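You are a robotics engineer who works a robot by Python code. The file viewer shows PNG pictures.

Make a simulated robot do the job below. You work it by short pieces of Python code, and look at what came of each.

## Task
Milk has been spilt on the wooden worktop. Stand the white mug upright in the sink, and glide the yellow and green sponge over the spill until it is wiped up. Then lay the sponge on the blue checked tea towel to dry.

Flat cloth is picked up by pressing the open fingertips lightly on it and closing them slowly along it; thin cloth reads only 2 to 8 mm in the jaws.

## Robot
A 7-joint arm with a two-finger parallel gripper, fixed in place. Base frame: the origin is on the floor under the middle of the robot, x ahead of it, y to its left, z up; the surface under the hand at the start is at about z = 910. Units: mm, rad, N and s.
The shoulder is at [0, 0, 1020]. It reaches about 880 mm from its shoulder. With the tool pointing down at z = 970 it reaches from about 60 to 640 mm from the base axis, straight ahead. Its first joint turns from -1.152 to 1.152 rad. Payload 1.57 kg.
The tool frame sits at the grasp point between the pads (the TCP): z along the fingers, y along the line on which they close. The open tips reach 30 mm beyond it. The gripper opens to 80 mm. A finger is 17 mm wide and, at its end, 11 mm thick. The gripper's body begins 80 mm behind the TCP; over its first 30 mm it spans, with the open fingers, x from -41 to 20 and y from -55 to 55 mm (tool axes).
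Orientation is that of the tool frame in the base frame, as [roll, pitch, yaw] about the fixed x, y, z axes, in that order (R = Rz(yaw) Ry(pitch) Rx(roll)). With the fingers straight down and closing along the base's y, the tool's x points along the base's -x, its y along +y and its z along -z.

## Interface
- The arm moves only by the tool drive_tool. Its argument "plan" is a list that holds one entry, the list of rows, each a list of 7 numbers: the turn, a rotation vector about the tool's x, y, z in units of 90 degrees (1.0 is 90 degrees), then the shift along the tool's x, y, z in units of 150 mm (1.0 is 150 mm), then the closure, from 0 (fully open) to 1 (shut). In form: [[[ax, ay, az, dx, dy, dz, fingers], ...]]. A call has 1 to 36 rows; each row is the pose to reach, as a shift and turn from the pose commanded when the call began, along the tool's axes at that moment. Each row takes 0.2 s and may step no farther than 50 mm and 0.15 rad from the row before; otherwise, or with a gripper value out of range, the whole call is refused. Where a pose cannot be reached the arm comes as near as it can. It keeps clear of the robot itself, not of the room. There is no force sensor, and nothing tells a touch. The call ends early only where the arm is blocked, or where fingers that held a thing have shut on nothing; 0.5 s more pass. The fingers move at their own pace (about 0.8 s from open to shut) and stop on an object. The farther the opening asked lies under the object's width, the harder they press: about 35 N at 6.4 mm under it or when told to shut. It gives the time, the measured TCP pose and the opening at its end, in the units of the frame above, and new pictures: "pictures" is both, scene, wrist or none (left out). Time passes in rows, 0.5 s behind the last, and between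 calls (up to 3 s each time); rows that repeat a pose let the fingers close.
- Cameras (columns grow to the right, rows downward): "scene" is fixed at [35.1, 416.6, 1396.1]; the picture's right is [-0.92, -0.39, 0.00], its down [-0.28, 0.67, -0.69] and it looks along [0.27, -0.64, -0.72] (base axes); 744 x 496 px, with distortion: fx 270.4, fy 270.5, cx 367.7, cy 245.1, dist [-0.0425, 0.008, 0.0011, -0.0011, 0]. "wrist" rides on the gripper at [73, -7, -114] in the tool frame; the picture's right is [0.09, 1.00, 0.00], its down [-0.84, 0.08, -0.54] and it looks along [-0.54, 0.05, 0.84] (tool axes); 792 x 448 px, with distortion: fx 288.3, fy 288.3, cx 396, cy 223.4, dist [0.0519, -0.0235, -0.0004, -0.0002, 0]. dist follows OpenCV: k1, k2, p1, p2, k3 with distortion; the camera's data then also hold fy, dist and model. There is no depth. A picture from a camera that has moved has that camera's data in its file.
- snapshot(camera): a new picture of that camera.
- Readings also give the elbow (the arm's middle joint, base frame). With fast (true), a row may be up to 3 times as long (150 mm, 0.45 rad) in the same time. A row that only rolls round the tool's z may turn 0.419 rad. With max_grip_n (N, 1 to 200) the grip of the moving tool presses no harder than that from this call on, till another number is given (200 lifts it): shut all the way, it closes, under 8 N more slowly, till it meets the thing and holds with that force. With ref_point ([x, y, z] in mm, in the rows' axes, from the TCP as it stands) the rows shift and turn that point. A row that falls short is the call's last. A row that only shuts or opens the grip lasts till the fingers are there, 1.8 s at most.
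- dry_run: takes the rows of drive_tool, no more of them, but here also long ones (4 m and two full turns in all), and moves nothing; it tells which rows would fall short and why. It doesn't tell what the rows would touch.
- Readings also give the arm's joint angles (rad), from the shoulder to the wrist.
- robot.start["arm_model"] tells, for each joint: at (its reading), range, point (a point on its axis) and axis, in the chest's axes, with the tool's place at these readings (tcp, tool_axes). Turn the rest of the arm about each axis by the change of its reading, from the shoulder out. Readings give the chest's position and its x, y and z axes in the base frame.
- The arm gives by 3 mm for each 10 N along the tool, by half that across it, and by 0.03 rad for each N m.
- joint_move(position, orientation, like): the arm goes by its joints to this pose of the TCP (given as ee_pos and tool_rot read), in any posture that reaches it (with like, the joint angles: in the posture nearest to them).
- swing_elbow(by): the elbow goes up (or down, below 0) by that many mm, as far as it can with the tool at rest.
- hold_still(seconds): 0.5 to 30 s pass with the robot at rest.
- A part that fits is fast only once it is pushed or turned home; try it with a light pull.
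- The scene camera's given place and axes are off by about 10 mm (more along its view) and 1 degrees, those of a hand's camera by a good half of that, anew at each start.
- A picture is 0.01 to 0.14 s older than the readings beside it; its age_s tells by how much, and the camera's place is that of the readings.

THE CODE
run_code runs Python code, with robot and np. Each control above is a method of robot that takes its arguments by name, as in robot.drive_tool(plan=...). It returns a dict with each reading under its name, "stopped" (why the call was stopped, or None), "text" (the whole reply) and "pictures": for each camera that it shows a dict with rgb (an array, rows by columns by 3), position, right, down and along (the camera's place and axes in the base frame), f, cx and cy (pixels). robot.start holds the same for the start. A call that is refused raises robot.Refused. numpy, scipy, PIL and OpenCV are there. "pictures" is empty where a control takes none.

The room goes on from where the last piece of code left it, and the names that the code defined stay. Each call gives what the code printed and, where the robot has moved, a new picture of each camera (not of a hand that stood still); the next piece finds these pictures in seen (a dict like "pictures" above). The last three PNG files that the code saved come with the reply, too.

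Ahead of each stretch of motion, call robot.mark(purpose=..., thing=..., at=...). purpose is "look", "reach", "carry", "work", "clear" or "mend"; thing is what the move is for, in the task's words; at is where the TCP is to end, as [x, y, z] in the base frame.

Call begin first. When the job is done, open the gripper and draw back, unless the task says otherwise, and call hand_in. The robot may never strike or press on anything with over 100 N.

Request:
begin()

```text
The code runs in /workdir/runs/start0.
time: 0.0
ee_pos: [248.1, -275.7, 1145.6]
tool_rot: [-3.141, 0.001, 3.141]
gripper_width: 80.0
joint angles: [0.834, 0.079, 0.115, 1.518, -0.002, 1.428, -0.834]
elbow: [52.8, -56.5, 1379.2]
chest position: [0.0, 0.7, 1021.0]
chest axes: [[1.0, 0.0, 0.0], [0.0, 1.0, 0.0], [0.0, 0.0, 1.0]]
at 0 s; pictures: scene, wrist
```

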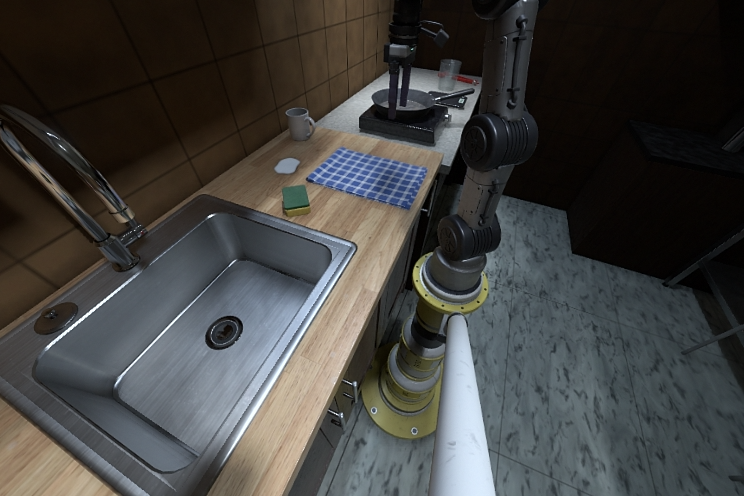

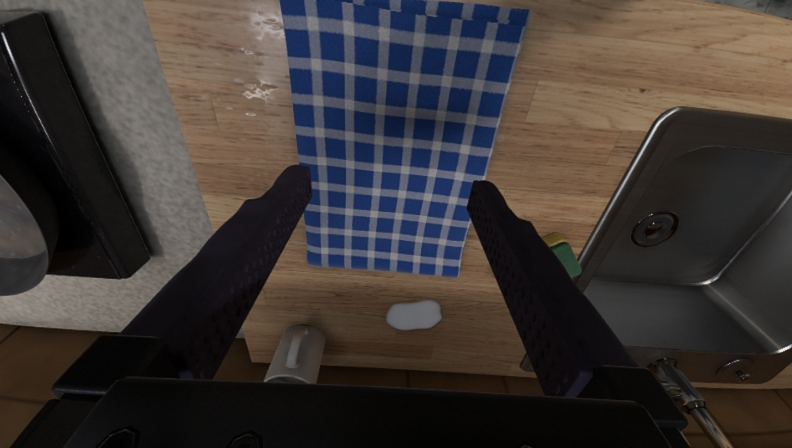

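```python
import cv2, json
from PIL import Image
st=robot.start
print({k:(v if k!='pictures' else None) for k,v in st.items()})
for k,p in st['pictures'].items():
    print(k,{a:(b if a!='rgb' else b.shape) for a,b in p.items()})
def crop(p,box,s,name,gain=1.0):
    im=Image.fromarray(p['rgb']).crop(box); im=im.resize((im.width*s,im.height*s),Image.BICUBIC)
    if gain!=1.0:
        a=np.asarray(im)/255.; im=Image.fromarray((255*a**(1/gain)).astype(np.uint8))
    im.save(name)
S0=st['pictures']['scene'];W0=st['pictures']['wrist']
crop(S0,(250,80,450,230),6,'a.png',1.2)
crop(W0,(230,220,630,420),3,'b.png',1.4)
crop(S0,(0,90,380,496),3,'c.png',1.2)
```

```text
{'stopped': None, 'text': 'time: 0.0\nee_pos: [248.1, -275.7, 1145.6]\ntool_rot: [-3.141, 0.001, 3.141]\ngripper_width: 80.0\njoint angles: [0.834, 0.079, 0.115, 1.518, -0.002, 1.428, -0.834]\nelbow: [52.8, -56.5, 1379.2]\nchest position: [0.0, 0.7, 1021.0]\nchest axes: [[1.0, 0.0, 0.0], [0.0, 1.0, 0.0], [0.0, 0.0, 1.0]]', 'time': 0.0, 'ee_pos': [248.1, -275.7, 1145.6], 'tool_rot': [-3.141, 0.001, 3.141], 'gripper_width': 80.0, 'joint angles': [0.834, 0.079, 0.115, 1.518, -0.002, 1.428, -0.834], 'elbow': [52.8, -56.5, 1379.2], 'chest position': [0.0, 0.7, 1021.0], 'chest axes': [[1.0, 0.0, 0.0], [0.0, 1.0, 0.0], [0.0, 0.0, 1.0]], 'pictures': None, 'arm_model': {'at': [0.83497, 0.07906, 0.11537, 1.51774, -0.0014, 1.42785, -0.83479], 'range': [[-1.11701, 1.11701], [-1.46608, 2.05949], [-0.45379, 1.65806], [0.03491, 2.56563], [-2.86234, 2.86234], [-2.00713, 2.00713], [-3.00197, 3.00197]], 'point': [[0.0, 0.0, -118.0], [0.0, 0.0, 0.0], [9.8, -10.8, 184.2], [52.6, -58.1, 360.0], [117.1, -129.3, 375.3], [248.3, -274.2, 347.4], [248.3, -274.4, 281.4]], 'axis': [[0.0, 0.0, -1.0], [0.7412, 0.6713, 0.0], [0.7412, 0.6713, 0.0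], [0.7412, 0.6713, 0.0], [0.6646, -0.7338, -0.141], [0.7411, 0.6714, -0.0013], [0.0, -0.002, -1.0]], 'slides': [False, False, False, False, False, False, False], 'tcp': [248.3, -274.7, 126.4], 'tool_axes': [[-1.0, -0.0002, 0.0], [-0.0002, 1.0, -0.002], [0.0, -0.002, -1.0]]}}
scene {'position': array([  35.1,  416.6, 1396.1]), 'right': array([-0.9218, -0.3877,  0.    ]), 'down': array([-0.281,  0.668, -0.689]), 'along': array([ 0.2672, -0.6351, -0.7247]), 'f': 270.4, 'cx': 367.7, 'cy': 245.1, 'fy': 270.5, 'dist': array([-0.0425,  0.008 ,  0.0011, -0.0011,  0.    ]), 'model': 'radial', 'age_s': 0.037, 'rgb': (496, 744, 3)}
wrist {'position': array([ 175.8, -280.4, 1261.4]), 'right': array([-9.090e-02,  9.958e-01, -8.000e-04]), 'down': array([0.8376, 0.0768, 0.5409]), 'along': array([ 0.5387,  0.0484, -0.8411]), 'f': 288.3, 'cx': 396.0, 'cy': 223.4, 'fy': 288.3, 'dist': array([ 0.0519, -0.0235, -0.0004, -0.0002,  0.    ]), 'model': 'radial', 'age_s': 0.027, 'rgb': (448, 792, 3)}
at 0 s; pictures: a.png, b.png, c.png
```

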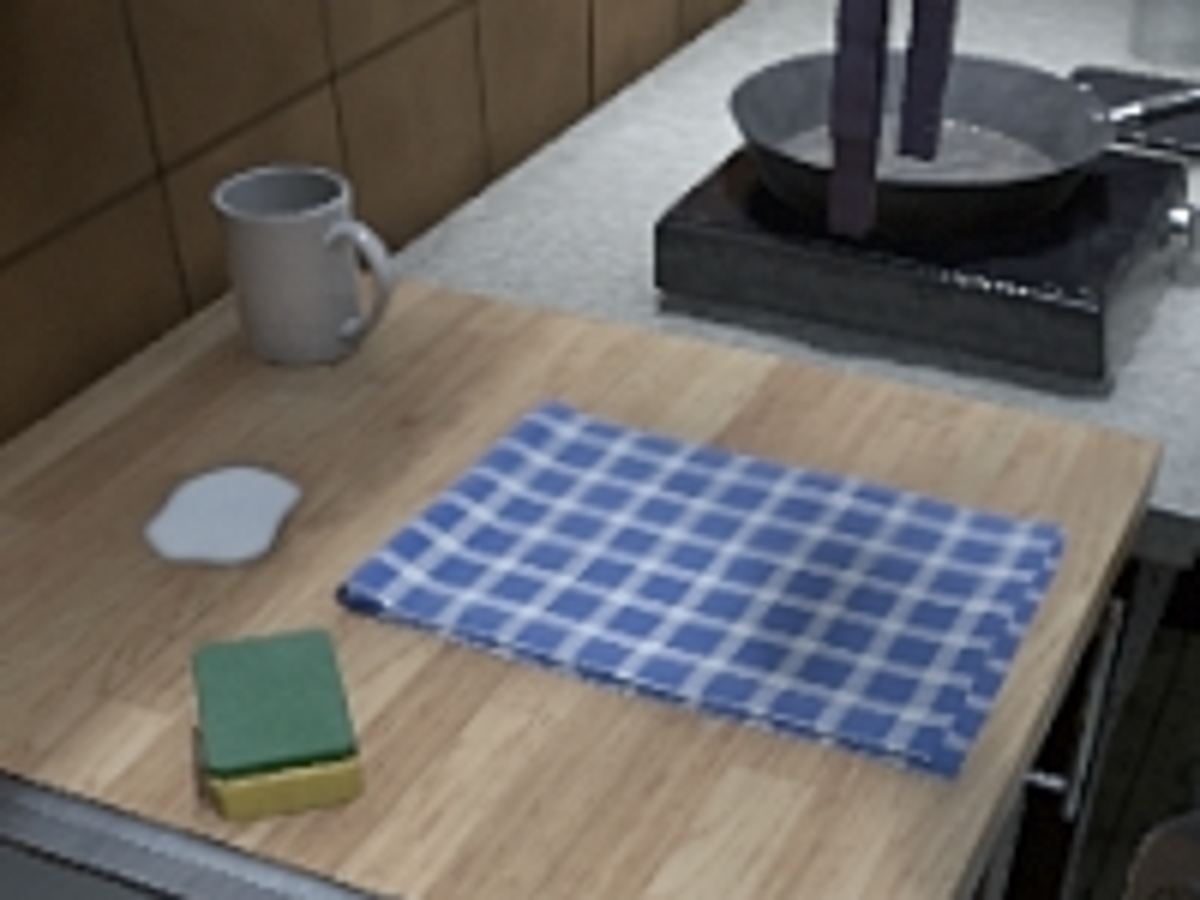

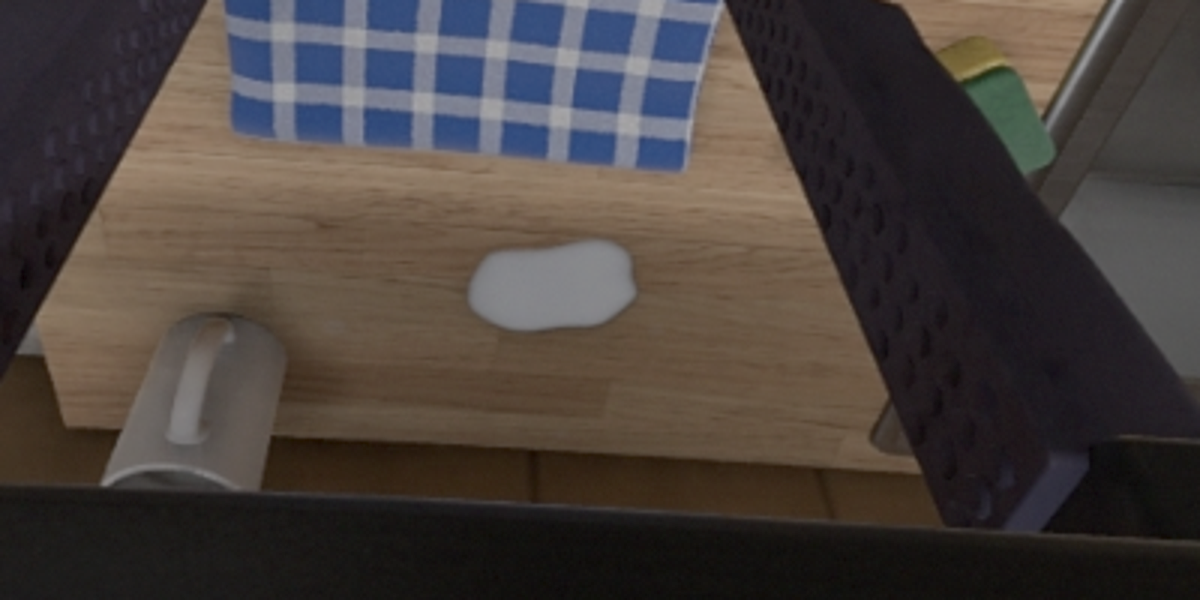

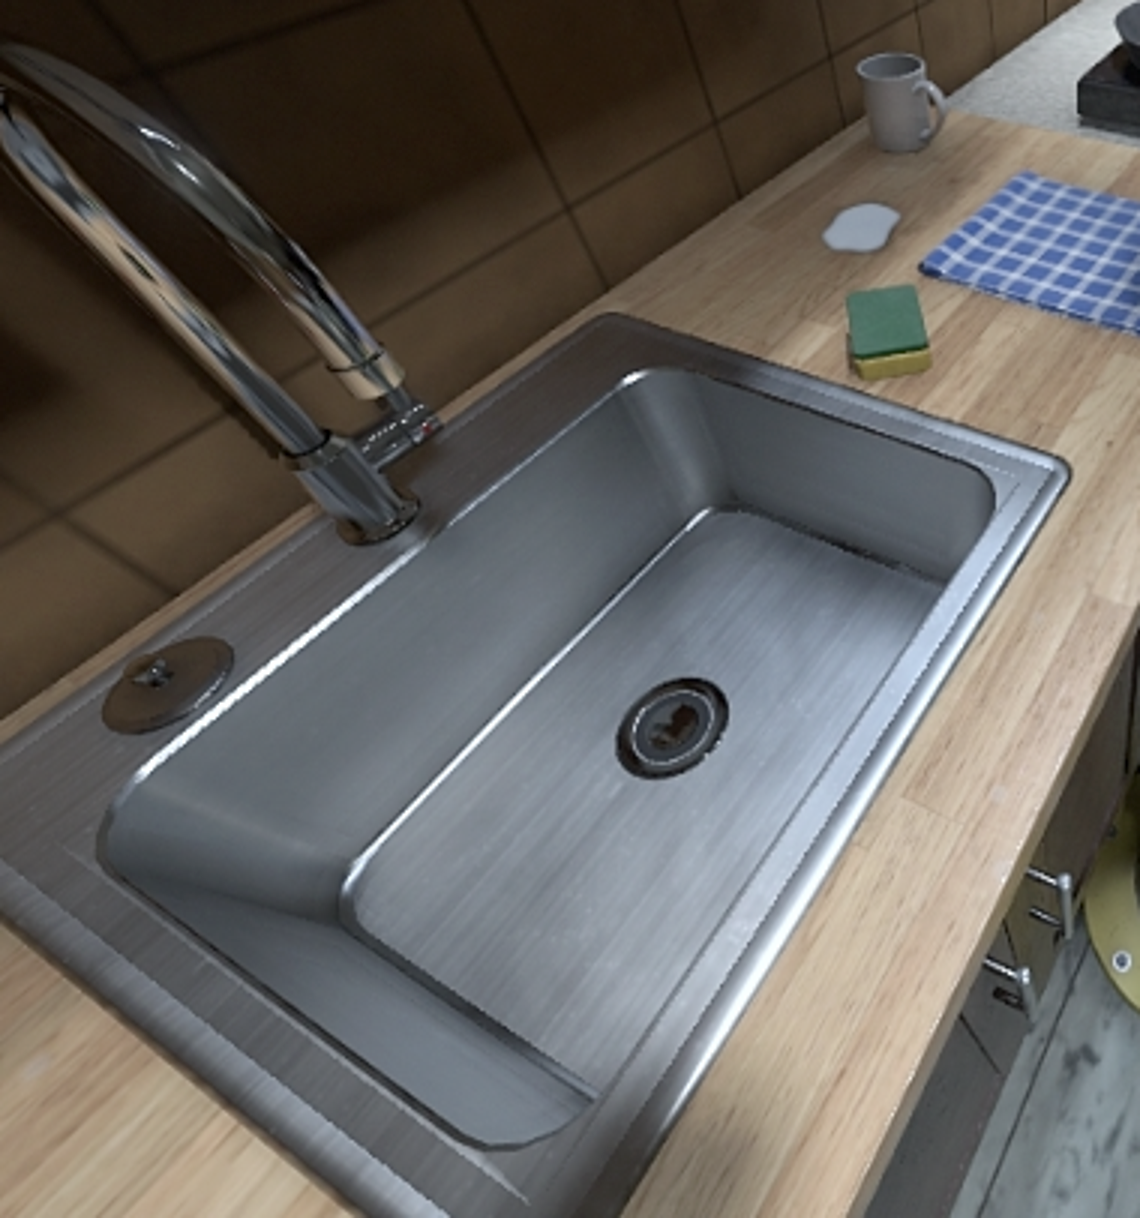

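```python
from scipy.spatial.transform import Rotation as Rot
np.set_printoptions(precision=2,suppress=True)
def KK(p): return np.array([[p['f'],0,p['cx']],[0,p.get('fy',p['f']),p['cy']],[0,0,1.]])
def RR(p):
    M=np.array([p['right'],p['down'],p['along']]).T
    u,s,vt=np.linalg.svd(M); return u@vt
def ray(p,uv):
    n=cv2.undistortPointsIter(np.array([[uv]],float),KK(p),np.array(p['dist']),None,None,(3,100,1e-9))[0,0]
    d=RR(p)@np.array([n[0],n[1],1]); return np.array(p['position'],float),d/np.linalg.norm(d)
def onz(p,uv,z=910):
    o,d=ray(p,uv); return o+d*(z-o[2])/d[2]
def proj(p,X):
    X=np.atleast_2d(np.array(X,float)); Xc=(X-p['position'])@RR(p)
    return cv2.projectPoints(Xc,np.zeros(3),np.zeros(3),KK(p),np.array(p['dist']))[0][:,0]
def tri(*obs):
    A=np.zeros((3,3));b=np.zeros(3);rs=[ray(p,uv) for p,uv in obs]
    for o,d in rs:
        P=np.eye(3)-np.outer(d,d);A+=P;b+=P@o
    X=np.linalg.solve(A,b); return X,[round(float(np.linalg.norm(np.cross(X-o,d))),1) for o,d in rs]
def cc(box,s): return lambda x,y:(box[0]+(x+.5)/s-.5,box[1]+(y+.5)/s-.5)
a=cc((250,80),6);b=cc((230,220),3);c=cc((0,90),3)
pairs={'towel far right':(a(555,400),b(233,131)),'towel far left':(a(338,597),b(686,171)),'towel near left':(a(957,778),(529,9.5)),'spill':(a(224,515),b(553,286)),'drain':(c(672,727),(654.5,229)),'wood corner':(a(415,277),b(66,428)),'sink near right':(c(1069,464),(668,109))}
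for k,(u,v) in pairs.items():
    print(k,tri((S0,u),(W0,v)),onz(S0,u),onz(W0,v))
for n,u in {'mugbase':a(302,364),'sp1':a(222,820),'sp2':a(362,797),'tnr':a(1064,525),'woodnear':a(1162,442)}.items(): print(n,onz(S0,u))
for u in [a(194,648),a(328,629),a(357,750),a(207,773)]: print(onz(S0,u,940))
print(onz(W0,b(222,314)))
crop(W0,(520,80,792,448),4,'a.png',1.6)
crop(W0,(230,0,560,150),4,'b.png',1.2)
crop(S0,(275,98,325,148),20,'c.png',1.2)
```

```text
towel far right (array([ 464.26, -382.37,  946.3 ]), [6.0, 6.0]) [ 507.98 -454.24  910.  ] [ 488.49 -392.99  910.  ]
towel far left (array([ 474.45, -159.13,  941.55]), [6.1, 6.1]) [ 514.14 -204.55  910.  ] [ 494.81 -149.11  910.  ]
towel near left (array([ 150.98, -160.98,  930.06]), [4.3, 4.3]) [ 160.29 -184.85  910.  ] [ 145.07 -154.69  910.  ]
spill (array([ 580.79, -212.95,  932.7 ]), [8.7, 8.7]) [ 621.89 -253.41  910.  ] [ 594.23 -209.79  910.  ]
drain (array([471.77, 277.93, 763.58]), [9.9, 9.9]) [379.98 309.73 910.  ] [376.73 108.75 910.  ]
wood corner (array([ 612.1 , -461.69,  984.27]), [14.4, 14.4]) [ 688.11 -587.42  910.  ] [ 764.48 -523.43  910.  ]
sink near right (array([225.31,  17.06, 929.94]), [7.8, 7.8]) [242.14  -0.55 910.  ] [220.11  31.65 910.  ]
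mugbase [ 686.94 -436.6   910.  ]
sp1 [464.36 -24.04 910.  ]
sp2 [413.08 -63.3  910.  ]
tnr [ 169.88 -431.04  910.  ]
woodnear [ 137.97 -552.58  910.  ]
[ 526.03 -100.51  940.  ]
[ 473.8  -139.64  940.  ]
[409.35 -61.59 940.  ]
[462.92 -21.46 940.  ]
[ 637.21 -409.81  910.  ]
at 0 s; pictures: a.png, b.png, c.png
```

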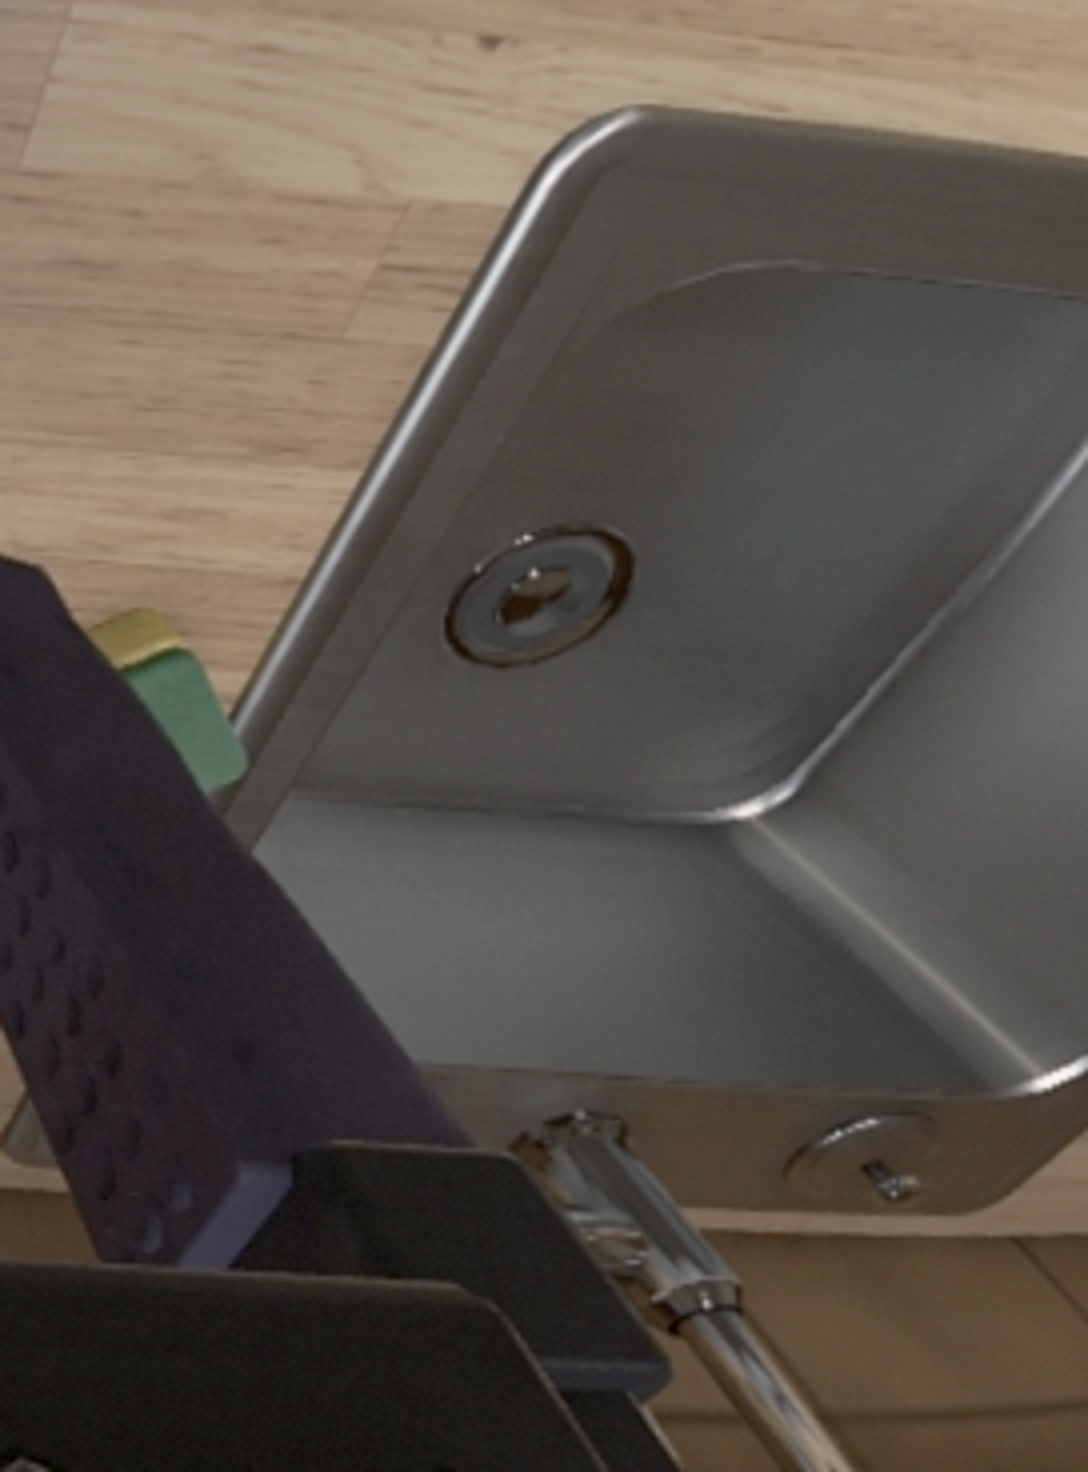

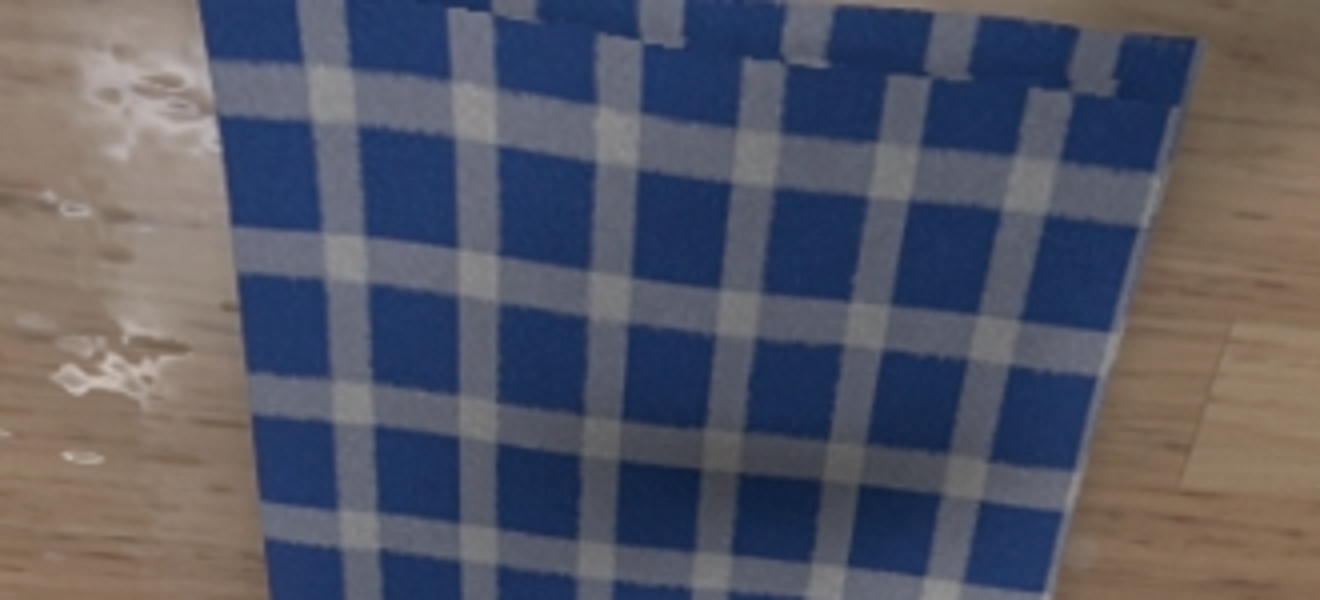

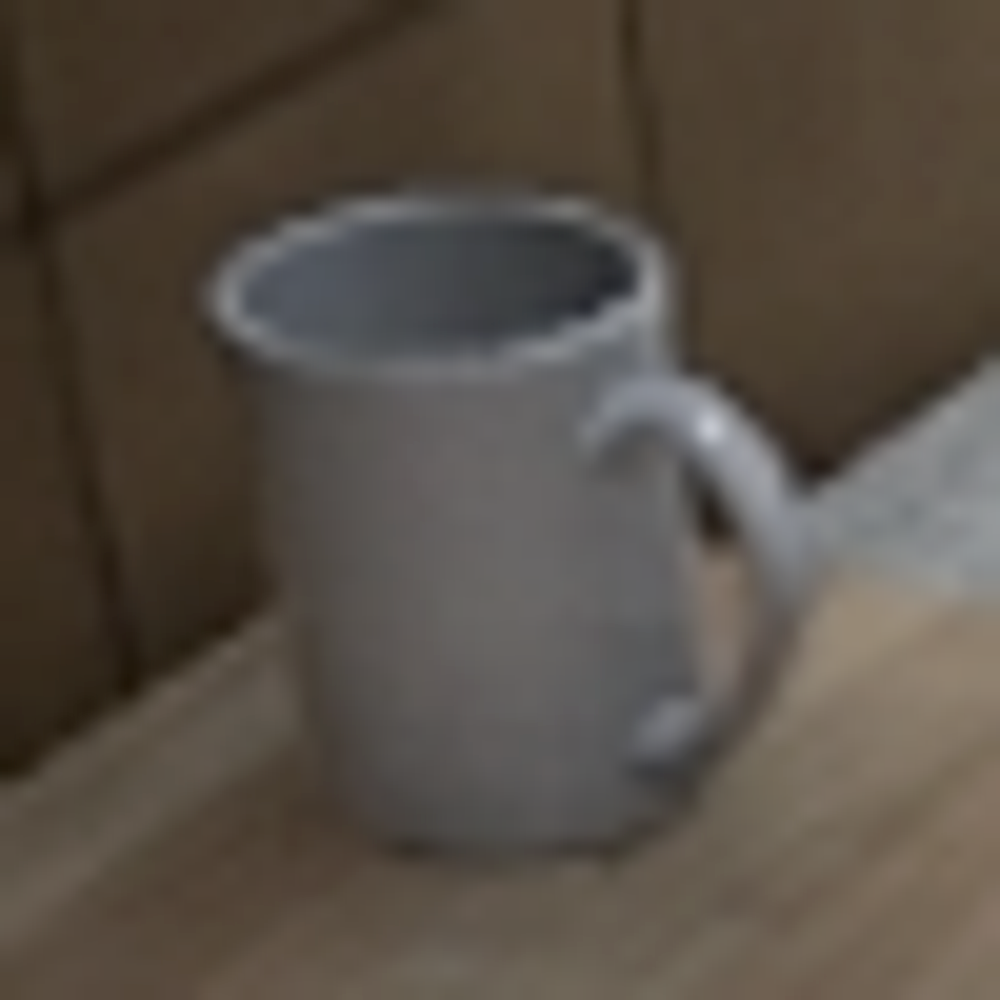

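```python
def ortho(p,x0,x1,y0,y1,z=910,s=2.0):
    xs=np.arange(x1,x0,-1/s); ys=np.arange(y1,y0,-1/s)
    X,Y=np.meshgrid(xs,ys,indexing='ij')
    P=np.stack([X,Y,np.full_like(X,z)],-1).reshape(-1,3)
    uv=fproj(p,P).reshape(X.shape+(2,)).astype(np.float32)
    return cv2.remap(p['rgb'],uv[...,0],uv[...,1],cv2.INTER_CUBIC)
def fproj(p,X):
    Xc=(np.atleast_2d(X)-p['position'])@RR(p); k1,k2,p1,p2,k3=p['dist']
    zz=np.maximum(Xc[:,2],1e-3)
    x=Xc[:,0]/zz;y=Xc[:,1]/zz;r2=x*x+y*y;bad=r2>3.6
    g=1+k1*r2+k2*r2*r2
    xd=x*g+2*p1*x*y+p2*(r2+2*x*x);yd=y*g+p1*(r2+2*y*y)+2*p2*x*y
    o=np.stack([p['f']*xd+p['cx'],p['fy']*yd+p['cy']],-1);o[bad]=-1000
    return o
o1=ortho(S0,100,800,-600,600,915,1.3);o2=ortho(W0,100,800,-600,600,915,1.3)
Image.fromarray(o1).save('a.png');Image.fromarray(o2).save('b.png')
tcp=np.array(st['ee_pos'])
im=np.asarray(Image.fromarray(S0['rgb']).crop((360,0,480,130)).resize((960,1040),Image.BICUBIC)).copy()
im=(255*(im/255.)**.6).astype(np.uint8)
for sy in(-1,1):
  for dx in(-8.5,8.5):
    for dy in (40,51):
      u=fproj(S0,tcp+[dx,sy*dy,-30])[0]; cv2.circle(im,(int((u[0]-360+.5)*8),int((u[1]+.5)*8)),3,(255,0,0),-1)
u=fproj(S0,W0['position'])[0]; cv2.circle(im,(int((u[0]-360+.5)*8),int((u[1]+.5)*8)),3,(0,255,0),-1)
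Image.fromarray(im).save('c.png')
for sy in(-1,1):
  for dx in(-8.5,8.5):
    for dy in (40,51): print(sy,dx,dy,fproj(W0,tcp+[dx,sy*dy,-30])[0])
```

```text
-1 -8.5 40 [319.79 170.88]
-1 -8.5 51 [298.81 169.  ]
-1 8.5 40 [321.42 198.94]
-1 8.5 51 [301.65 197.31]
1 -8.5 40 [466.62 183.41]
1 -8.5 51 [486.39 185.  ]
1 8.5 40 [460.04 210.09]
1 8.5 51 [478.71 211.56]
at 0 s; pictures: a.png, b.png, c.png
```

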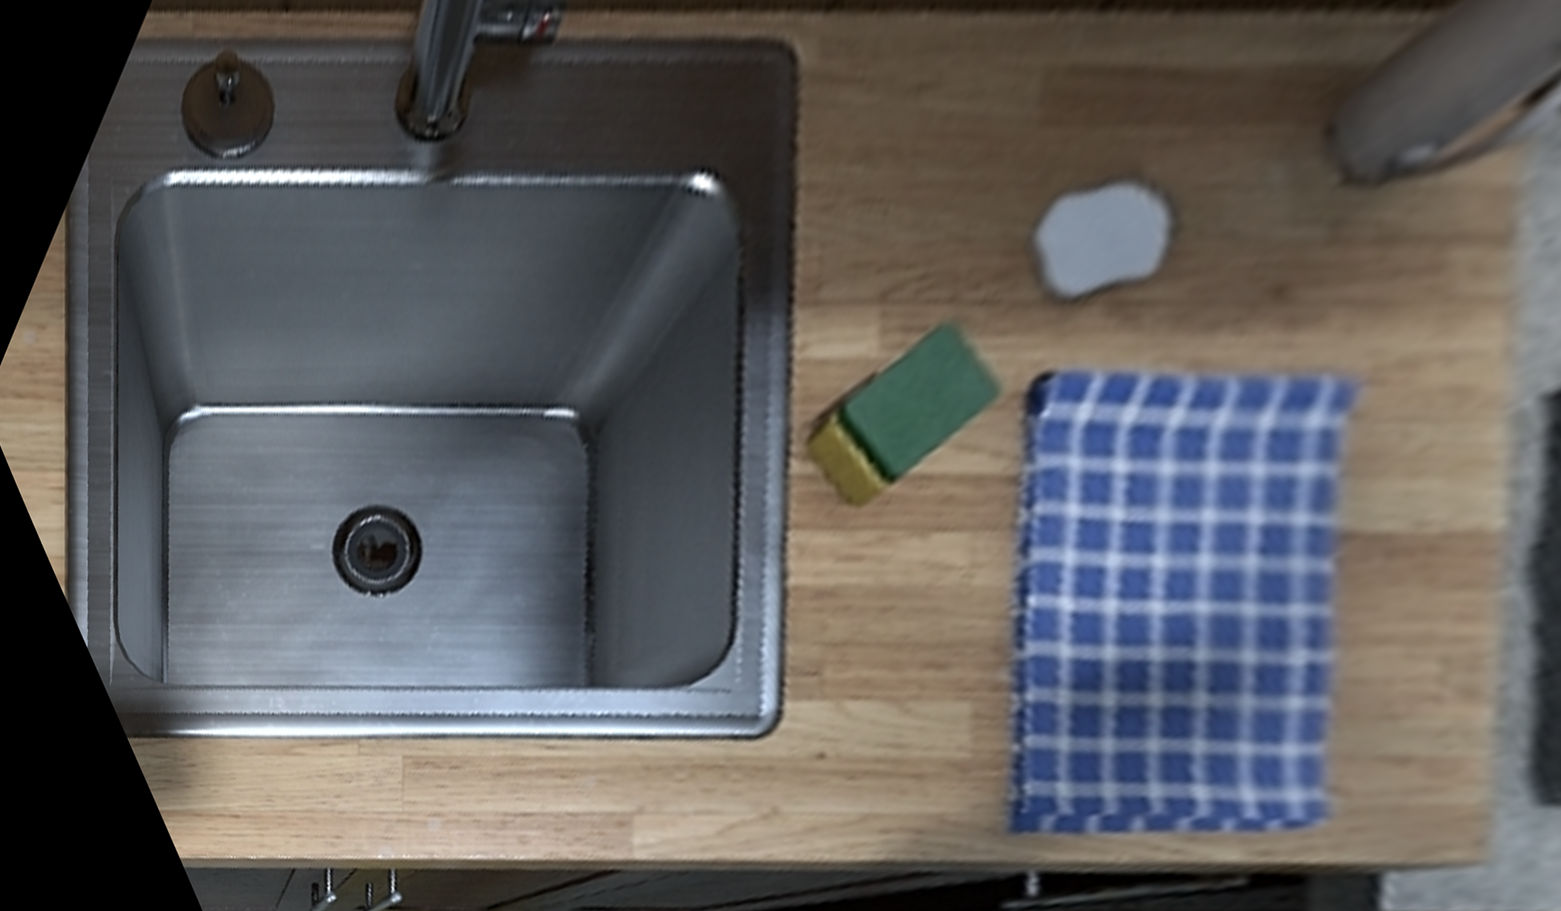

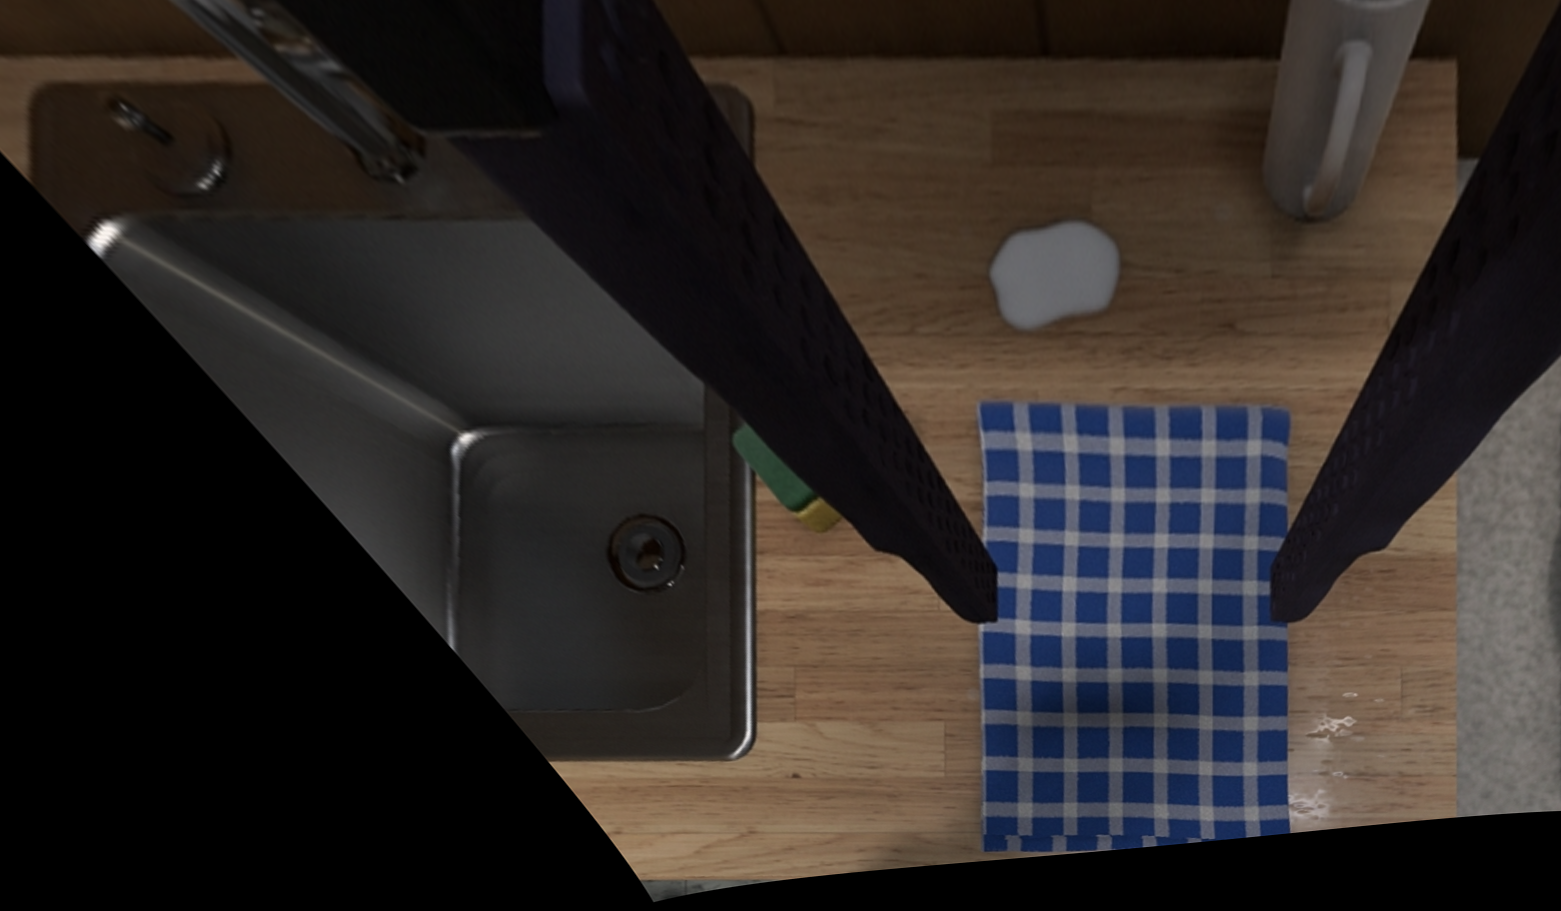

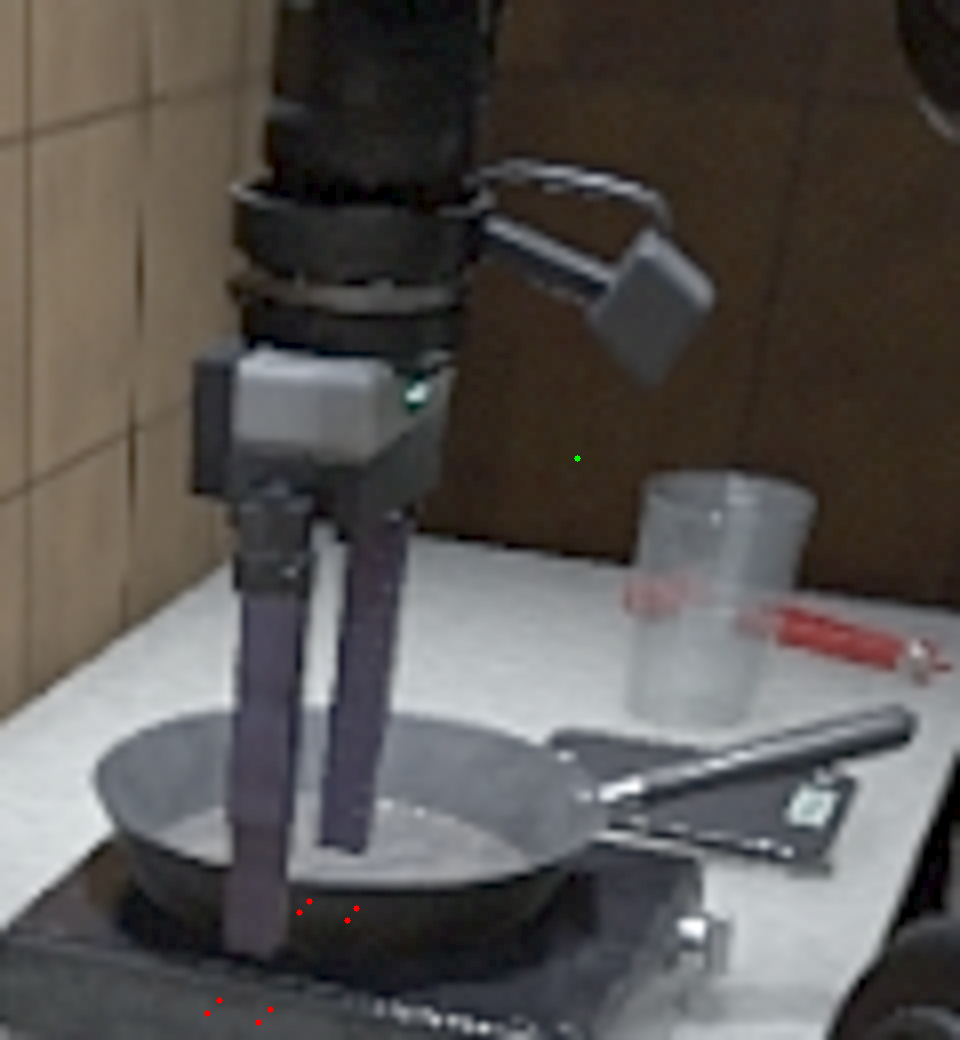

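```python
from scipy.optimize import least_squares
def o2uv(p,cr): return fproj(p,np.array([800-cr[1]/1.3,600-cr[0]/1.3,915.]))[0]
def toolR(r): return Rot.from_euler('xyz',r['tool_rot']).as_matrix()
def adjS(p,q):
    R=RR(p)@Rot.from_rotvec(q[3:6]).as_matrix(); d=dict(p); d['position']=p['position']+RR(p)@q[:3]; d['right'],d['down'],d['along']=R.T; return d
# features: name, [(pic,kind,uv)], height over table (or None), sigma px
F=[]
def addo(n,s,w,h,sg=0.7): F.append((n,[(S0,'s',o2uv(S0,s)),(W0,'w',o2uv(W0,w))],h,sg))
addo('knot1',(821,756),(795,775),0);addo('pl1',(972,703),(945,722),0);addo('pl2',(1040,68),(992,111),0,1);addo('knot2',(1279,292),(1228,326),0)
addo('spill',(1103,240),(1055,274),1);addo('tnl',(1011,831),(984,851),2);addo('drain',(377,550),(647,553),None);addo('plugtop',(227,64),(122,113),None,2);addo('plug',(227,107),(183,148),None,2)
addo('t1',(1074,466),(1024,490),None);addo('t2',(1064,650),(1024,673),None);addo('t3',(1290,657),(1250,678),None);addo('t4',(1284,793),(1250,812),None)
L=[('x',[(S0,'s',(200,858)),(S0,'s',(800,860)),(S0,'s',(1450,862)),(W0,'w',(660,880))]),
   ('x',[(S0,'s',(200,12)),(S0,'s',(900,10)),(S0,'s',(1400,11)),(W0,'w',(30,56)),(W0,'w',(800,58)),(W0,'w',(1440,60))]),
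   ('y',[(W0,'w',(1457,70)),(W0,'w',(1457,520)),(W0,'w',(1457,810)),(S0,'s',(1490,840)),(S0,'s',(1517,250))]),
   ('y',[(W0,'w',(756,130)),(W0,'w',(757,700)),(S0,'s',(799,100)),(S0,'s',(784,690))])]
L=[(ax,[(p,k,o2uv(p,u)) for p,k,u in ob]) for ax,ob in L]
e=cc((360,0),8)
KN=[(S0,'s',e(251,955),tcp+[0,50,-30],1.0),(S0,'s',e(341,851),tcp+[0,-40,-30],1.0),
    (W0,'w',(310,168),tcp+[-8.5,-40,-30],4),(W0,'w',(474,181.5),tcp+[-8.5,40,-30],4)]
def solve():
    X0=[tri(*[(p,u) for p,k,u in ob])[0] for n,ob,h,sg in F]
    L0=[onz(ob[0][0],ob[0][2])['xy'.index(ax)] for ax,ob in L]
    x0=np.r_[np.zeros(12),910,0,L0,np.ravel(X0)]
    def res(x):
        q={'s':x[:6],'w':x[6:12]};zt=x[12];yaw=x[13];Ls=x[14:14+len(L)];X=x[14+len(L):].reshape(-1,3);ca={}
        def C(p,k):
            if id(p) not in ca: ca[id(p)]=adjS(p,q[k])
            return ca[id(p)]
        r=[x[:3]/[7,7,12],x[3:6]/.013,x[6:9]/[4,4,7],x[9:12]/.007,[(zt-910)/4,yaw/.02]]
        for (n,ob,h,sg),P in zip(F,X):
            for p,k,u in ob: r.append((fproj(C(p,k),P)[0]-u)/sg)
            if h is not None: r.append([(P[2]-zt-h)/.5])
        for (ax,ob),v in zip(L,Ls):
            nrm=np.array([np.cos(yaw),np.sin(yaw),0]) if ax=='x' else np.array([-np.sin(yaw),np.cos(yaw),0])
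            for p,k,u in ob: r.append([(onz(C(p,k),u,zt)@nrm-v)/3])
        for p,k,u,P,sg in KN: r.append((fproj(C(p,k),P)[0]-u)/sg)
        return np.concatenate(r)
    s=least_squares(res,x0,x_scale='jac',loss='soft_l1',f_scale=2);x=s.x
    sd=np.sqrt(np.diag(np.linalg.inv(s.jac.T@s.jac)))
    print('cost',s.cost,'scene',x[:3],np.degrees(x[3:6]),'wrist',x[6:9],np.degrees(x[9:12]),'zt',x[12],sd[12],'yaw',x[13],'lines',x[14:14+len(L)])
    for f,P,d in zip(F,x[14+len(L):].reshape(-1,3),sd[14+len(L):].reshape(-1,3)):
        if not f[0].startswith('_'): print(f[0],P,d)
    return x
x=solve();qs=x[:6];qw=x[6:12];zt=x[12]
S=adjS(S0,qs);W=adjS(W0,qw)
m=cc((275,98),20)
print('handle top',tri((S,m(600,425)),(W,b(186,436))),'handle low',tri((S,m(655,742)),(W,b(218,328))))
print('sponge',[onz(S,u,zt+30) for u in [a(194,648),a(328,629),a(357,750),a(207,773)]],onz(S,a(222,820),zt),onz(S,a(362,797),zt))
for y in (200,250,290,330): 
    o,d=ray(S,c(378,385));print('spout',o+d*(y-o[1])/d[1])
print('tap base',onz(S,c(378,515),zt+8))
```

```text
cost 6.315970443204924 scene [-2.7   7.15  7.98] [-0.73  0.43 -0.99] wrist [ 0.72 -0.68 14.03] [-0.09 -0.1  -0.04] zt 909.547707514419 2.7364724992444436 yaw 0.0009699370692858855 lines [ 132.18  752.33 -516.69   12.11]
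knot1 [210.76 -16.44 909.57] [2.15 3.38 2.77]
pl1 [ 250.77 -129.18  909.51] [1.82 2.3  2.77]
pl2 [ 712.69 -164.43  909.53] [6.57 3.67 2.78]
knot2 [ 550.46 -342.91  909.55] [4.35 2.72 2.78]
spill [ 588.01 -212.39  910.55] [4.75 2.75 2.78]
tnl [ 153.77 -159.25  911.5 ] [2.03 2.07 2.77]
drain [476.59 283.03 739.3 ] [4.81 6.81 5.26]
plugtop [672.55 433.   936.39] [7.82 9.04 4.69]
plug [675.54 432.85 915.21] [7.9  9.05 4.86]
t1 [ 421.1  -190.51  915.95] [3.12 2.22 3.48]
t2 [ 286.63 -189.83  913.66] [1.9  1.95 3.42]
t3 [ 283.35 -358.73  912.08] [2.02 2.21 4.15]
t4 [ 182.91 -358.61  912.22] [1.82 2.11 4.1 ]
handle top (array([ 629.57, -402.79,  985.29]), [0.1, 0.1]) handle low (array([ 627.07, -403.66,  924.35]), [2.0, 2.0])
sponge [array([498.84, -68.64, 939.55]), array([ 450.25, -107.21,  939.55]), array([389.64, -35.01, 939.55]), array([439.78,   4.55, 939.55])] [441.71   1.06 909.55] [393.54 -37.66 909.55]
spout [771.12 200.   946.36]
spout [ 602.41  250.   1047.35]
spout [ 467.44  290.   1128.15]
spout [ 332.48  330.   1208.94]
tap base [678.88 283.75 917.55]
at 0 s; pictures: none, as the robot has not moved
```

```python
KN=KN[:2]
x=solve();qs=x[:6];qw=x[6:12];zt=x[12]
S=adjS(S0,qs);W=adjS(W0,qw)
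rimS=[m(*u) for u in [(222,298),(270,240),(370,208),(480,203),(590,212),(655,270),(610,325),(520,360),(410,373),(290,355)]]
rimW=[b(*u) for u in [(108,484),(140,470),(175,467),(210,475),(238,489)]]
def rres(v):
    return [np.linalg.norm(onz(p,u,v[2])[:2]-v[:2])-v[3] for p,us in ((S,rimS),(W,rimW)) for u in us]
s=least_squares(rres,[668,-411,1010,38]);print(s.x,s.fun)
def TR(az,pitch):
    az=np.radians(az);t=np.radians(pitch)
    z=np.array([np.cos(t)*np.cos(az),np.cos(t)*np.sin(az),-np.sin(t)]);y=np.array([-np.sin(az),np.cos(az),0]);return np.array([np.cross(y,z),y,z]).T
cur={'p':np.array(st['ee_pos']),'R':toolR(st),'g':0.0}
def rows_of(poses,base=None):
    base=base or cur
    return [list(map(float,np.r_[Rot.from_matrix(base['R'].T@R).as_rotvec()/(np.pi/2),base['R'].T@(np.array(p)-base['p'])/150,g])) for p,R,g in poses]
mug=s.x
for az,pt in [(-20,45),(-20,50),(-20,55),(-30,50),(-10,55)]:
    R=TR(az,pt);G=mug[:3]+R[:,1]*35+[0,0,-12]
    r=robot.dry_run(plan=[rows_of([(G-R[:,2]*90+[0,0,20],R,.5),(G+[0,0,45],R,.5),(G,R,.5)])]);print(az,pt,G,r['text'])
```

```text
cost 5.8628578691030935 scene [-3.06  7.87  6.24] [-0.71  0.4  -0.98] wrist [ 0.83  0.9  13.16] [-0.03 -0.09 -0.05] zt 909.8125099083256 3.034553991330518 yaw 0.0012686958919038644 lines [ 132.43  754.04 -517.13   13.05]
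knot1 [211.25 -15.28 909.84] [2.7  4.63 3.06]
pl1 [ 251.45 -128.42  909.77] [2.44 3.91 3.06]
pl2 [ 714.35 -163.81  909.8 ] [7.04 5.01 3.07]
knot2 [ 551.95 -342.78  909.82] [4.84 4.52 3.07]
spill [ 589.51 -211.91  910.82] [5.23 4.37 3.07]
tnl [ 154.12 -158.59  911.76] [2.62 3.76 3.06]
drain [477.38 284.55 739.47] [5.13 7.59 5.54]
plugtop [673.78 434.83 936.79] [8.17 9.73 4.88]
plug [676.77 434.68 915.57] [8.25 9.74 5.05]
t1 [ 422.24 -189.98  916.28] [3.62 3.97 3.75]
t2 [ 287.47 -189.28  913.88] [2.52 3.76 3.68]
t3 [ 284.3  -358.85  912.09] [2.65 4.18 4.38]
t4 [ 183.44 -358.82  912.12] [2.46 4.1  4.32]
[ 662.84 -403.65 1005.56   38.74] [-1.24  0.05  0.83 -0.89  1.79  0.3   0.59  2.08  2.26 -0.2  -0.37 -1.63
 -0.93 -1.7  -0.92]
-20 45 [ 674.81 -370.76  993.56] every row is in reach
-20 50 [ 674.81 -370.76  993.56] every row is in reach
-20 55 [ 674.81 -370.76  993.56] would fall short: row 2 (row 2: the arm is stretched; short by 21.0 mm and 0.0 rad; another posture of the arm reaches the last pose)
-30 50 [ 680.34 -373.34  993.56] every row is in reach
-10 55 [ 668.92 -369.18  993.56] would fall short: row 2 (row 2: the arm is stretched; short by 24.0 mm and 0.0 rad; another posture of the arm reaches the last pose)
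at 0 s; pictures: scene, wrist
```

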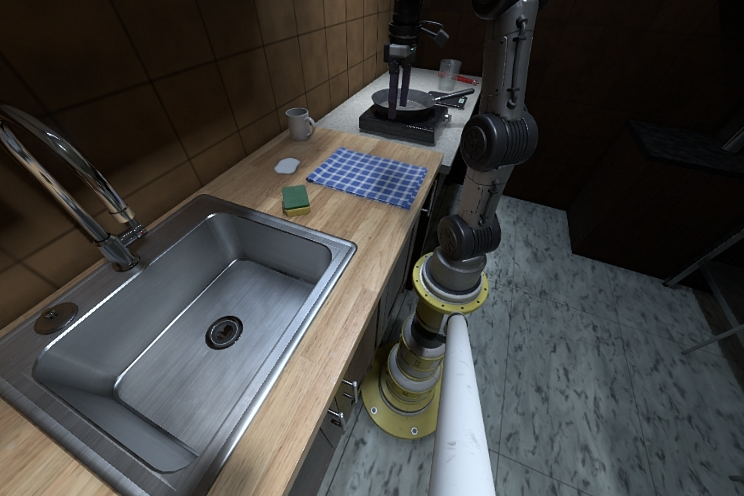

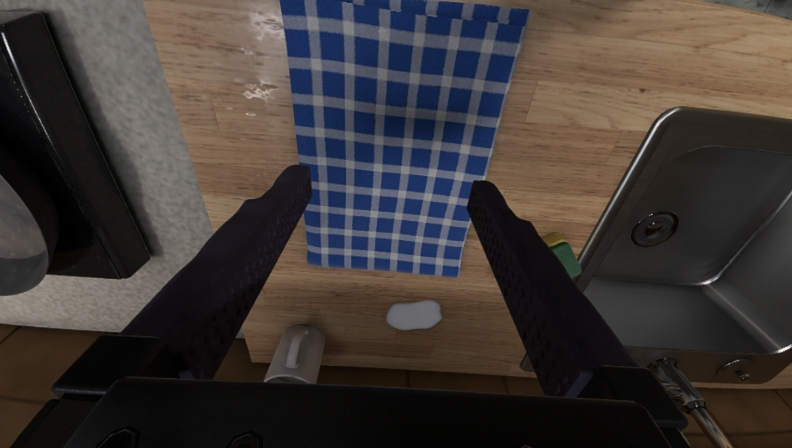

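```python
from scipy.interpolate import PchipInterpolator
from scipy.ndimage import gaussian_filter1d
def path(wps,v=42,w=0.125,blend=25,base=None,ramp=2.0,minn=2):
    """wps: [(p,R,g)] ; flowing rows with rounded corners and soft start and stop"""
    base=base or cur
    P=[(base['p'],base['R'],base['g'])]+[(np.array(p,float),R,g) for p,R,g in wps]
    V=np.array([np.r_[p,Rot.from_matrix(base['R'].T@R).as_rotvec(),g] for p,R,g in P])
    def met(V): 
        d=np.diff(V,axis=0);return np.r_[0,np.cumsum(np.maximum(np.maximum(np.linalg.norm(d[:,:3],axis=1),np.linalg.norm(d[:,3:6],axis=1)*v/w),1e-6))]
    s=met(V);ss=np.linspace(0,s[-1],1001);D=np.stack([np.interp(ss,s,V[:,i]) for i in range(7)],1)
    if len(wps)>1 and blend:
        E=np.r_[2*D[0]-D[:0:-1],D,2*D[-1]-D[-2::-1]];D=gaussian_filter1d(E,blend/(ss[1]),axis=0)[1000:2001]
    s=met(D);n=max(minn,int(np.ceil(s[-1]/v+ramp)))
    t=np.linspace(0,n,2001);rp=min(ramp,n/2);vel=np.minimum(1,np.minimum(t,n-t)/rp);u=np.cumsum(vel);u/=u[-1]
    q=np.interp(np.arange(1,n+1),t,u)*s[-1]
    O=np.stack([np.interp(q,s,D[:,i]) for i in range(7)],1);O[-1]=V[-1]
    return [(o[:3],base['R']@Rot.from_rotvec(o[3:6]).as_matrix(),float(np.clip(o[6],0,1))) for o in O]
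log=[]
def go(poses,check=True,**kw):
    rows=rows_of(poses)
    if check:
        t=robot.dry_run(plan=[rows])['text']
        if 'every row is in reach' not in t: print('NOT MOVED',t);return None
    r=robot.drive_tool(plan=[rows],pictures='both',**kw)
    print(len(rows),'rows',r['text'])
    p,R,g=poses[-1]
    if r['stopped']: cur.update(p=np.array(r['ee_pos']),R=toolR(r),g=g)
    else: cur.update(p=np.array(p,float),R=R,g=g)
    print('err',np.array(r['ee_pos'])-p,np.degrees(Rot.from_matrix(toolR(r)@R.T).as_rotvec()))
    log.append(r);return r
Rm=TR(-22,47)
def graspM(mug):
    f=np.array([np.cos(np.radians(-22)),np.sin(np.radians(-22)),0])
    return np.array(mug[:3])+Rm[:,1]*(mug[3]-6)-5*f+[0,0,-7]
G=graspM(mug);pre=G-Rm[:,2]*80+[0,0,15]
robot.mark(purpose='reach',thing='white mug',at=list(map(float,G)))
r1=go(path([(pre,Rm,.45)]))
```

```text
12 rows time: 2.8
ee_pos: [622.5, -351.7, 1073.9]
tool_rot: [-3.139, 0.748, 2.76]
gripper_width: 45.1
joint angles: [0.546, 0.695, 0.134, 0.939, 0.183, 0.642, -0.269]
elbow: [233.3, -139.7, 1266.5]
joints allow a turn about the tool's z of: [3.142, -2.618]
chest position: [0.0, 0.7, 1021.0]
chest axes: [[1.0, 0.0, 0.0], [0.0, 1.0, 0.0], [0.0, 0.0, 1.0]]
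err [ 2.62 -0.72  1.83] [-0.05  0.17  0.04]
at 3 s; pictures: scene, wrist
```

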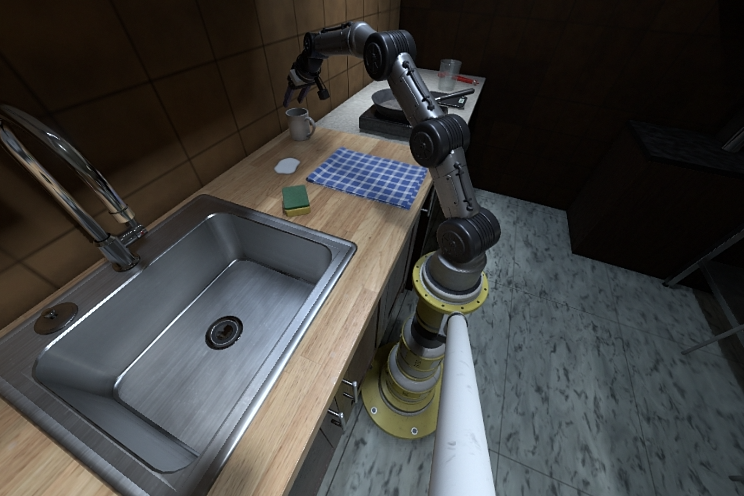

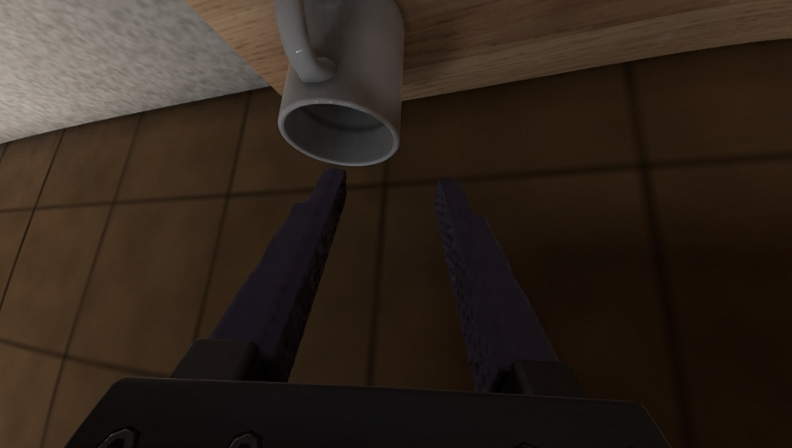

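```python
W1=seen['wrist'];S1=seen['scene']
print(W1['position'],r1['pictures']['wrist']['position'])
crop(W1,(250,0,490,220),5,'a.png',1.7)
crop(S1,(265,55,345,150),12,'b.png',1.7)
```

```text
[ 495.8 -305.6 1110.4] [ 495.8 -305.6 1110.4]
at 3 s; pictures: a.png, b.png
```

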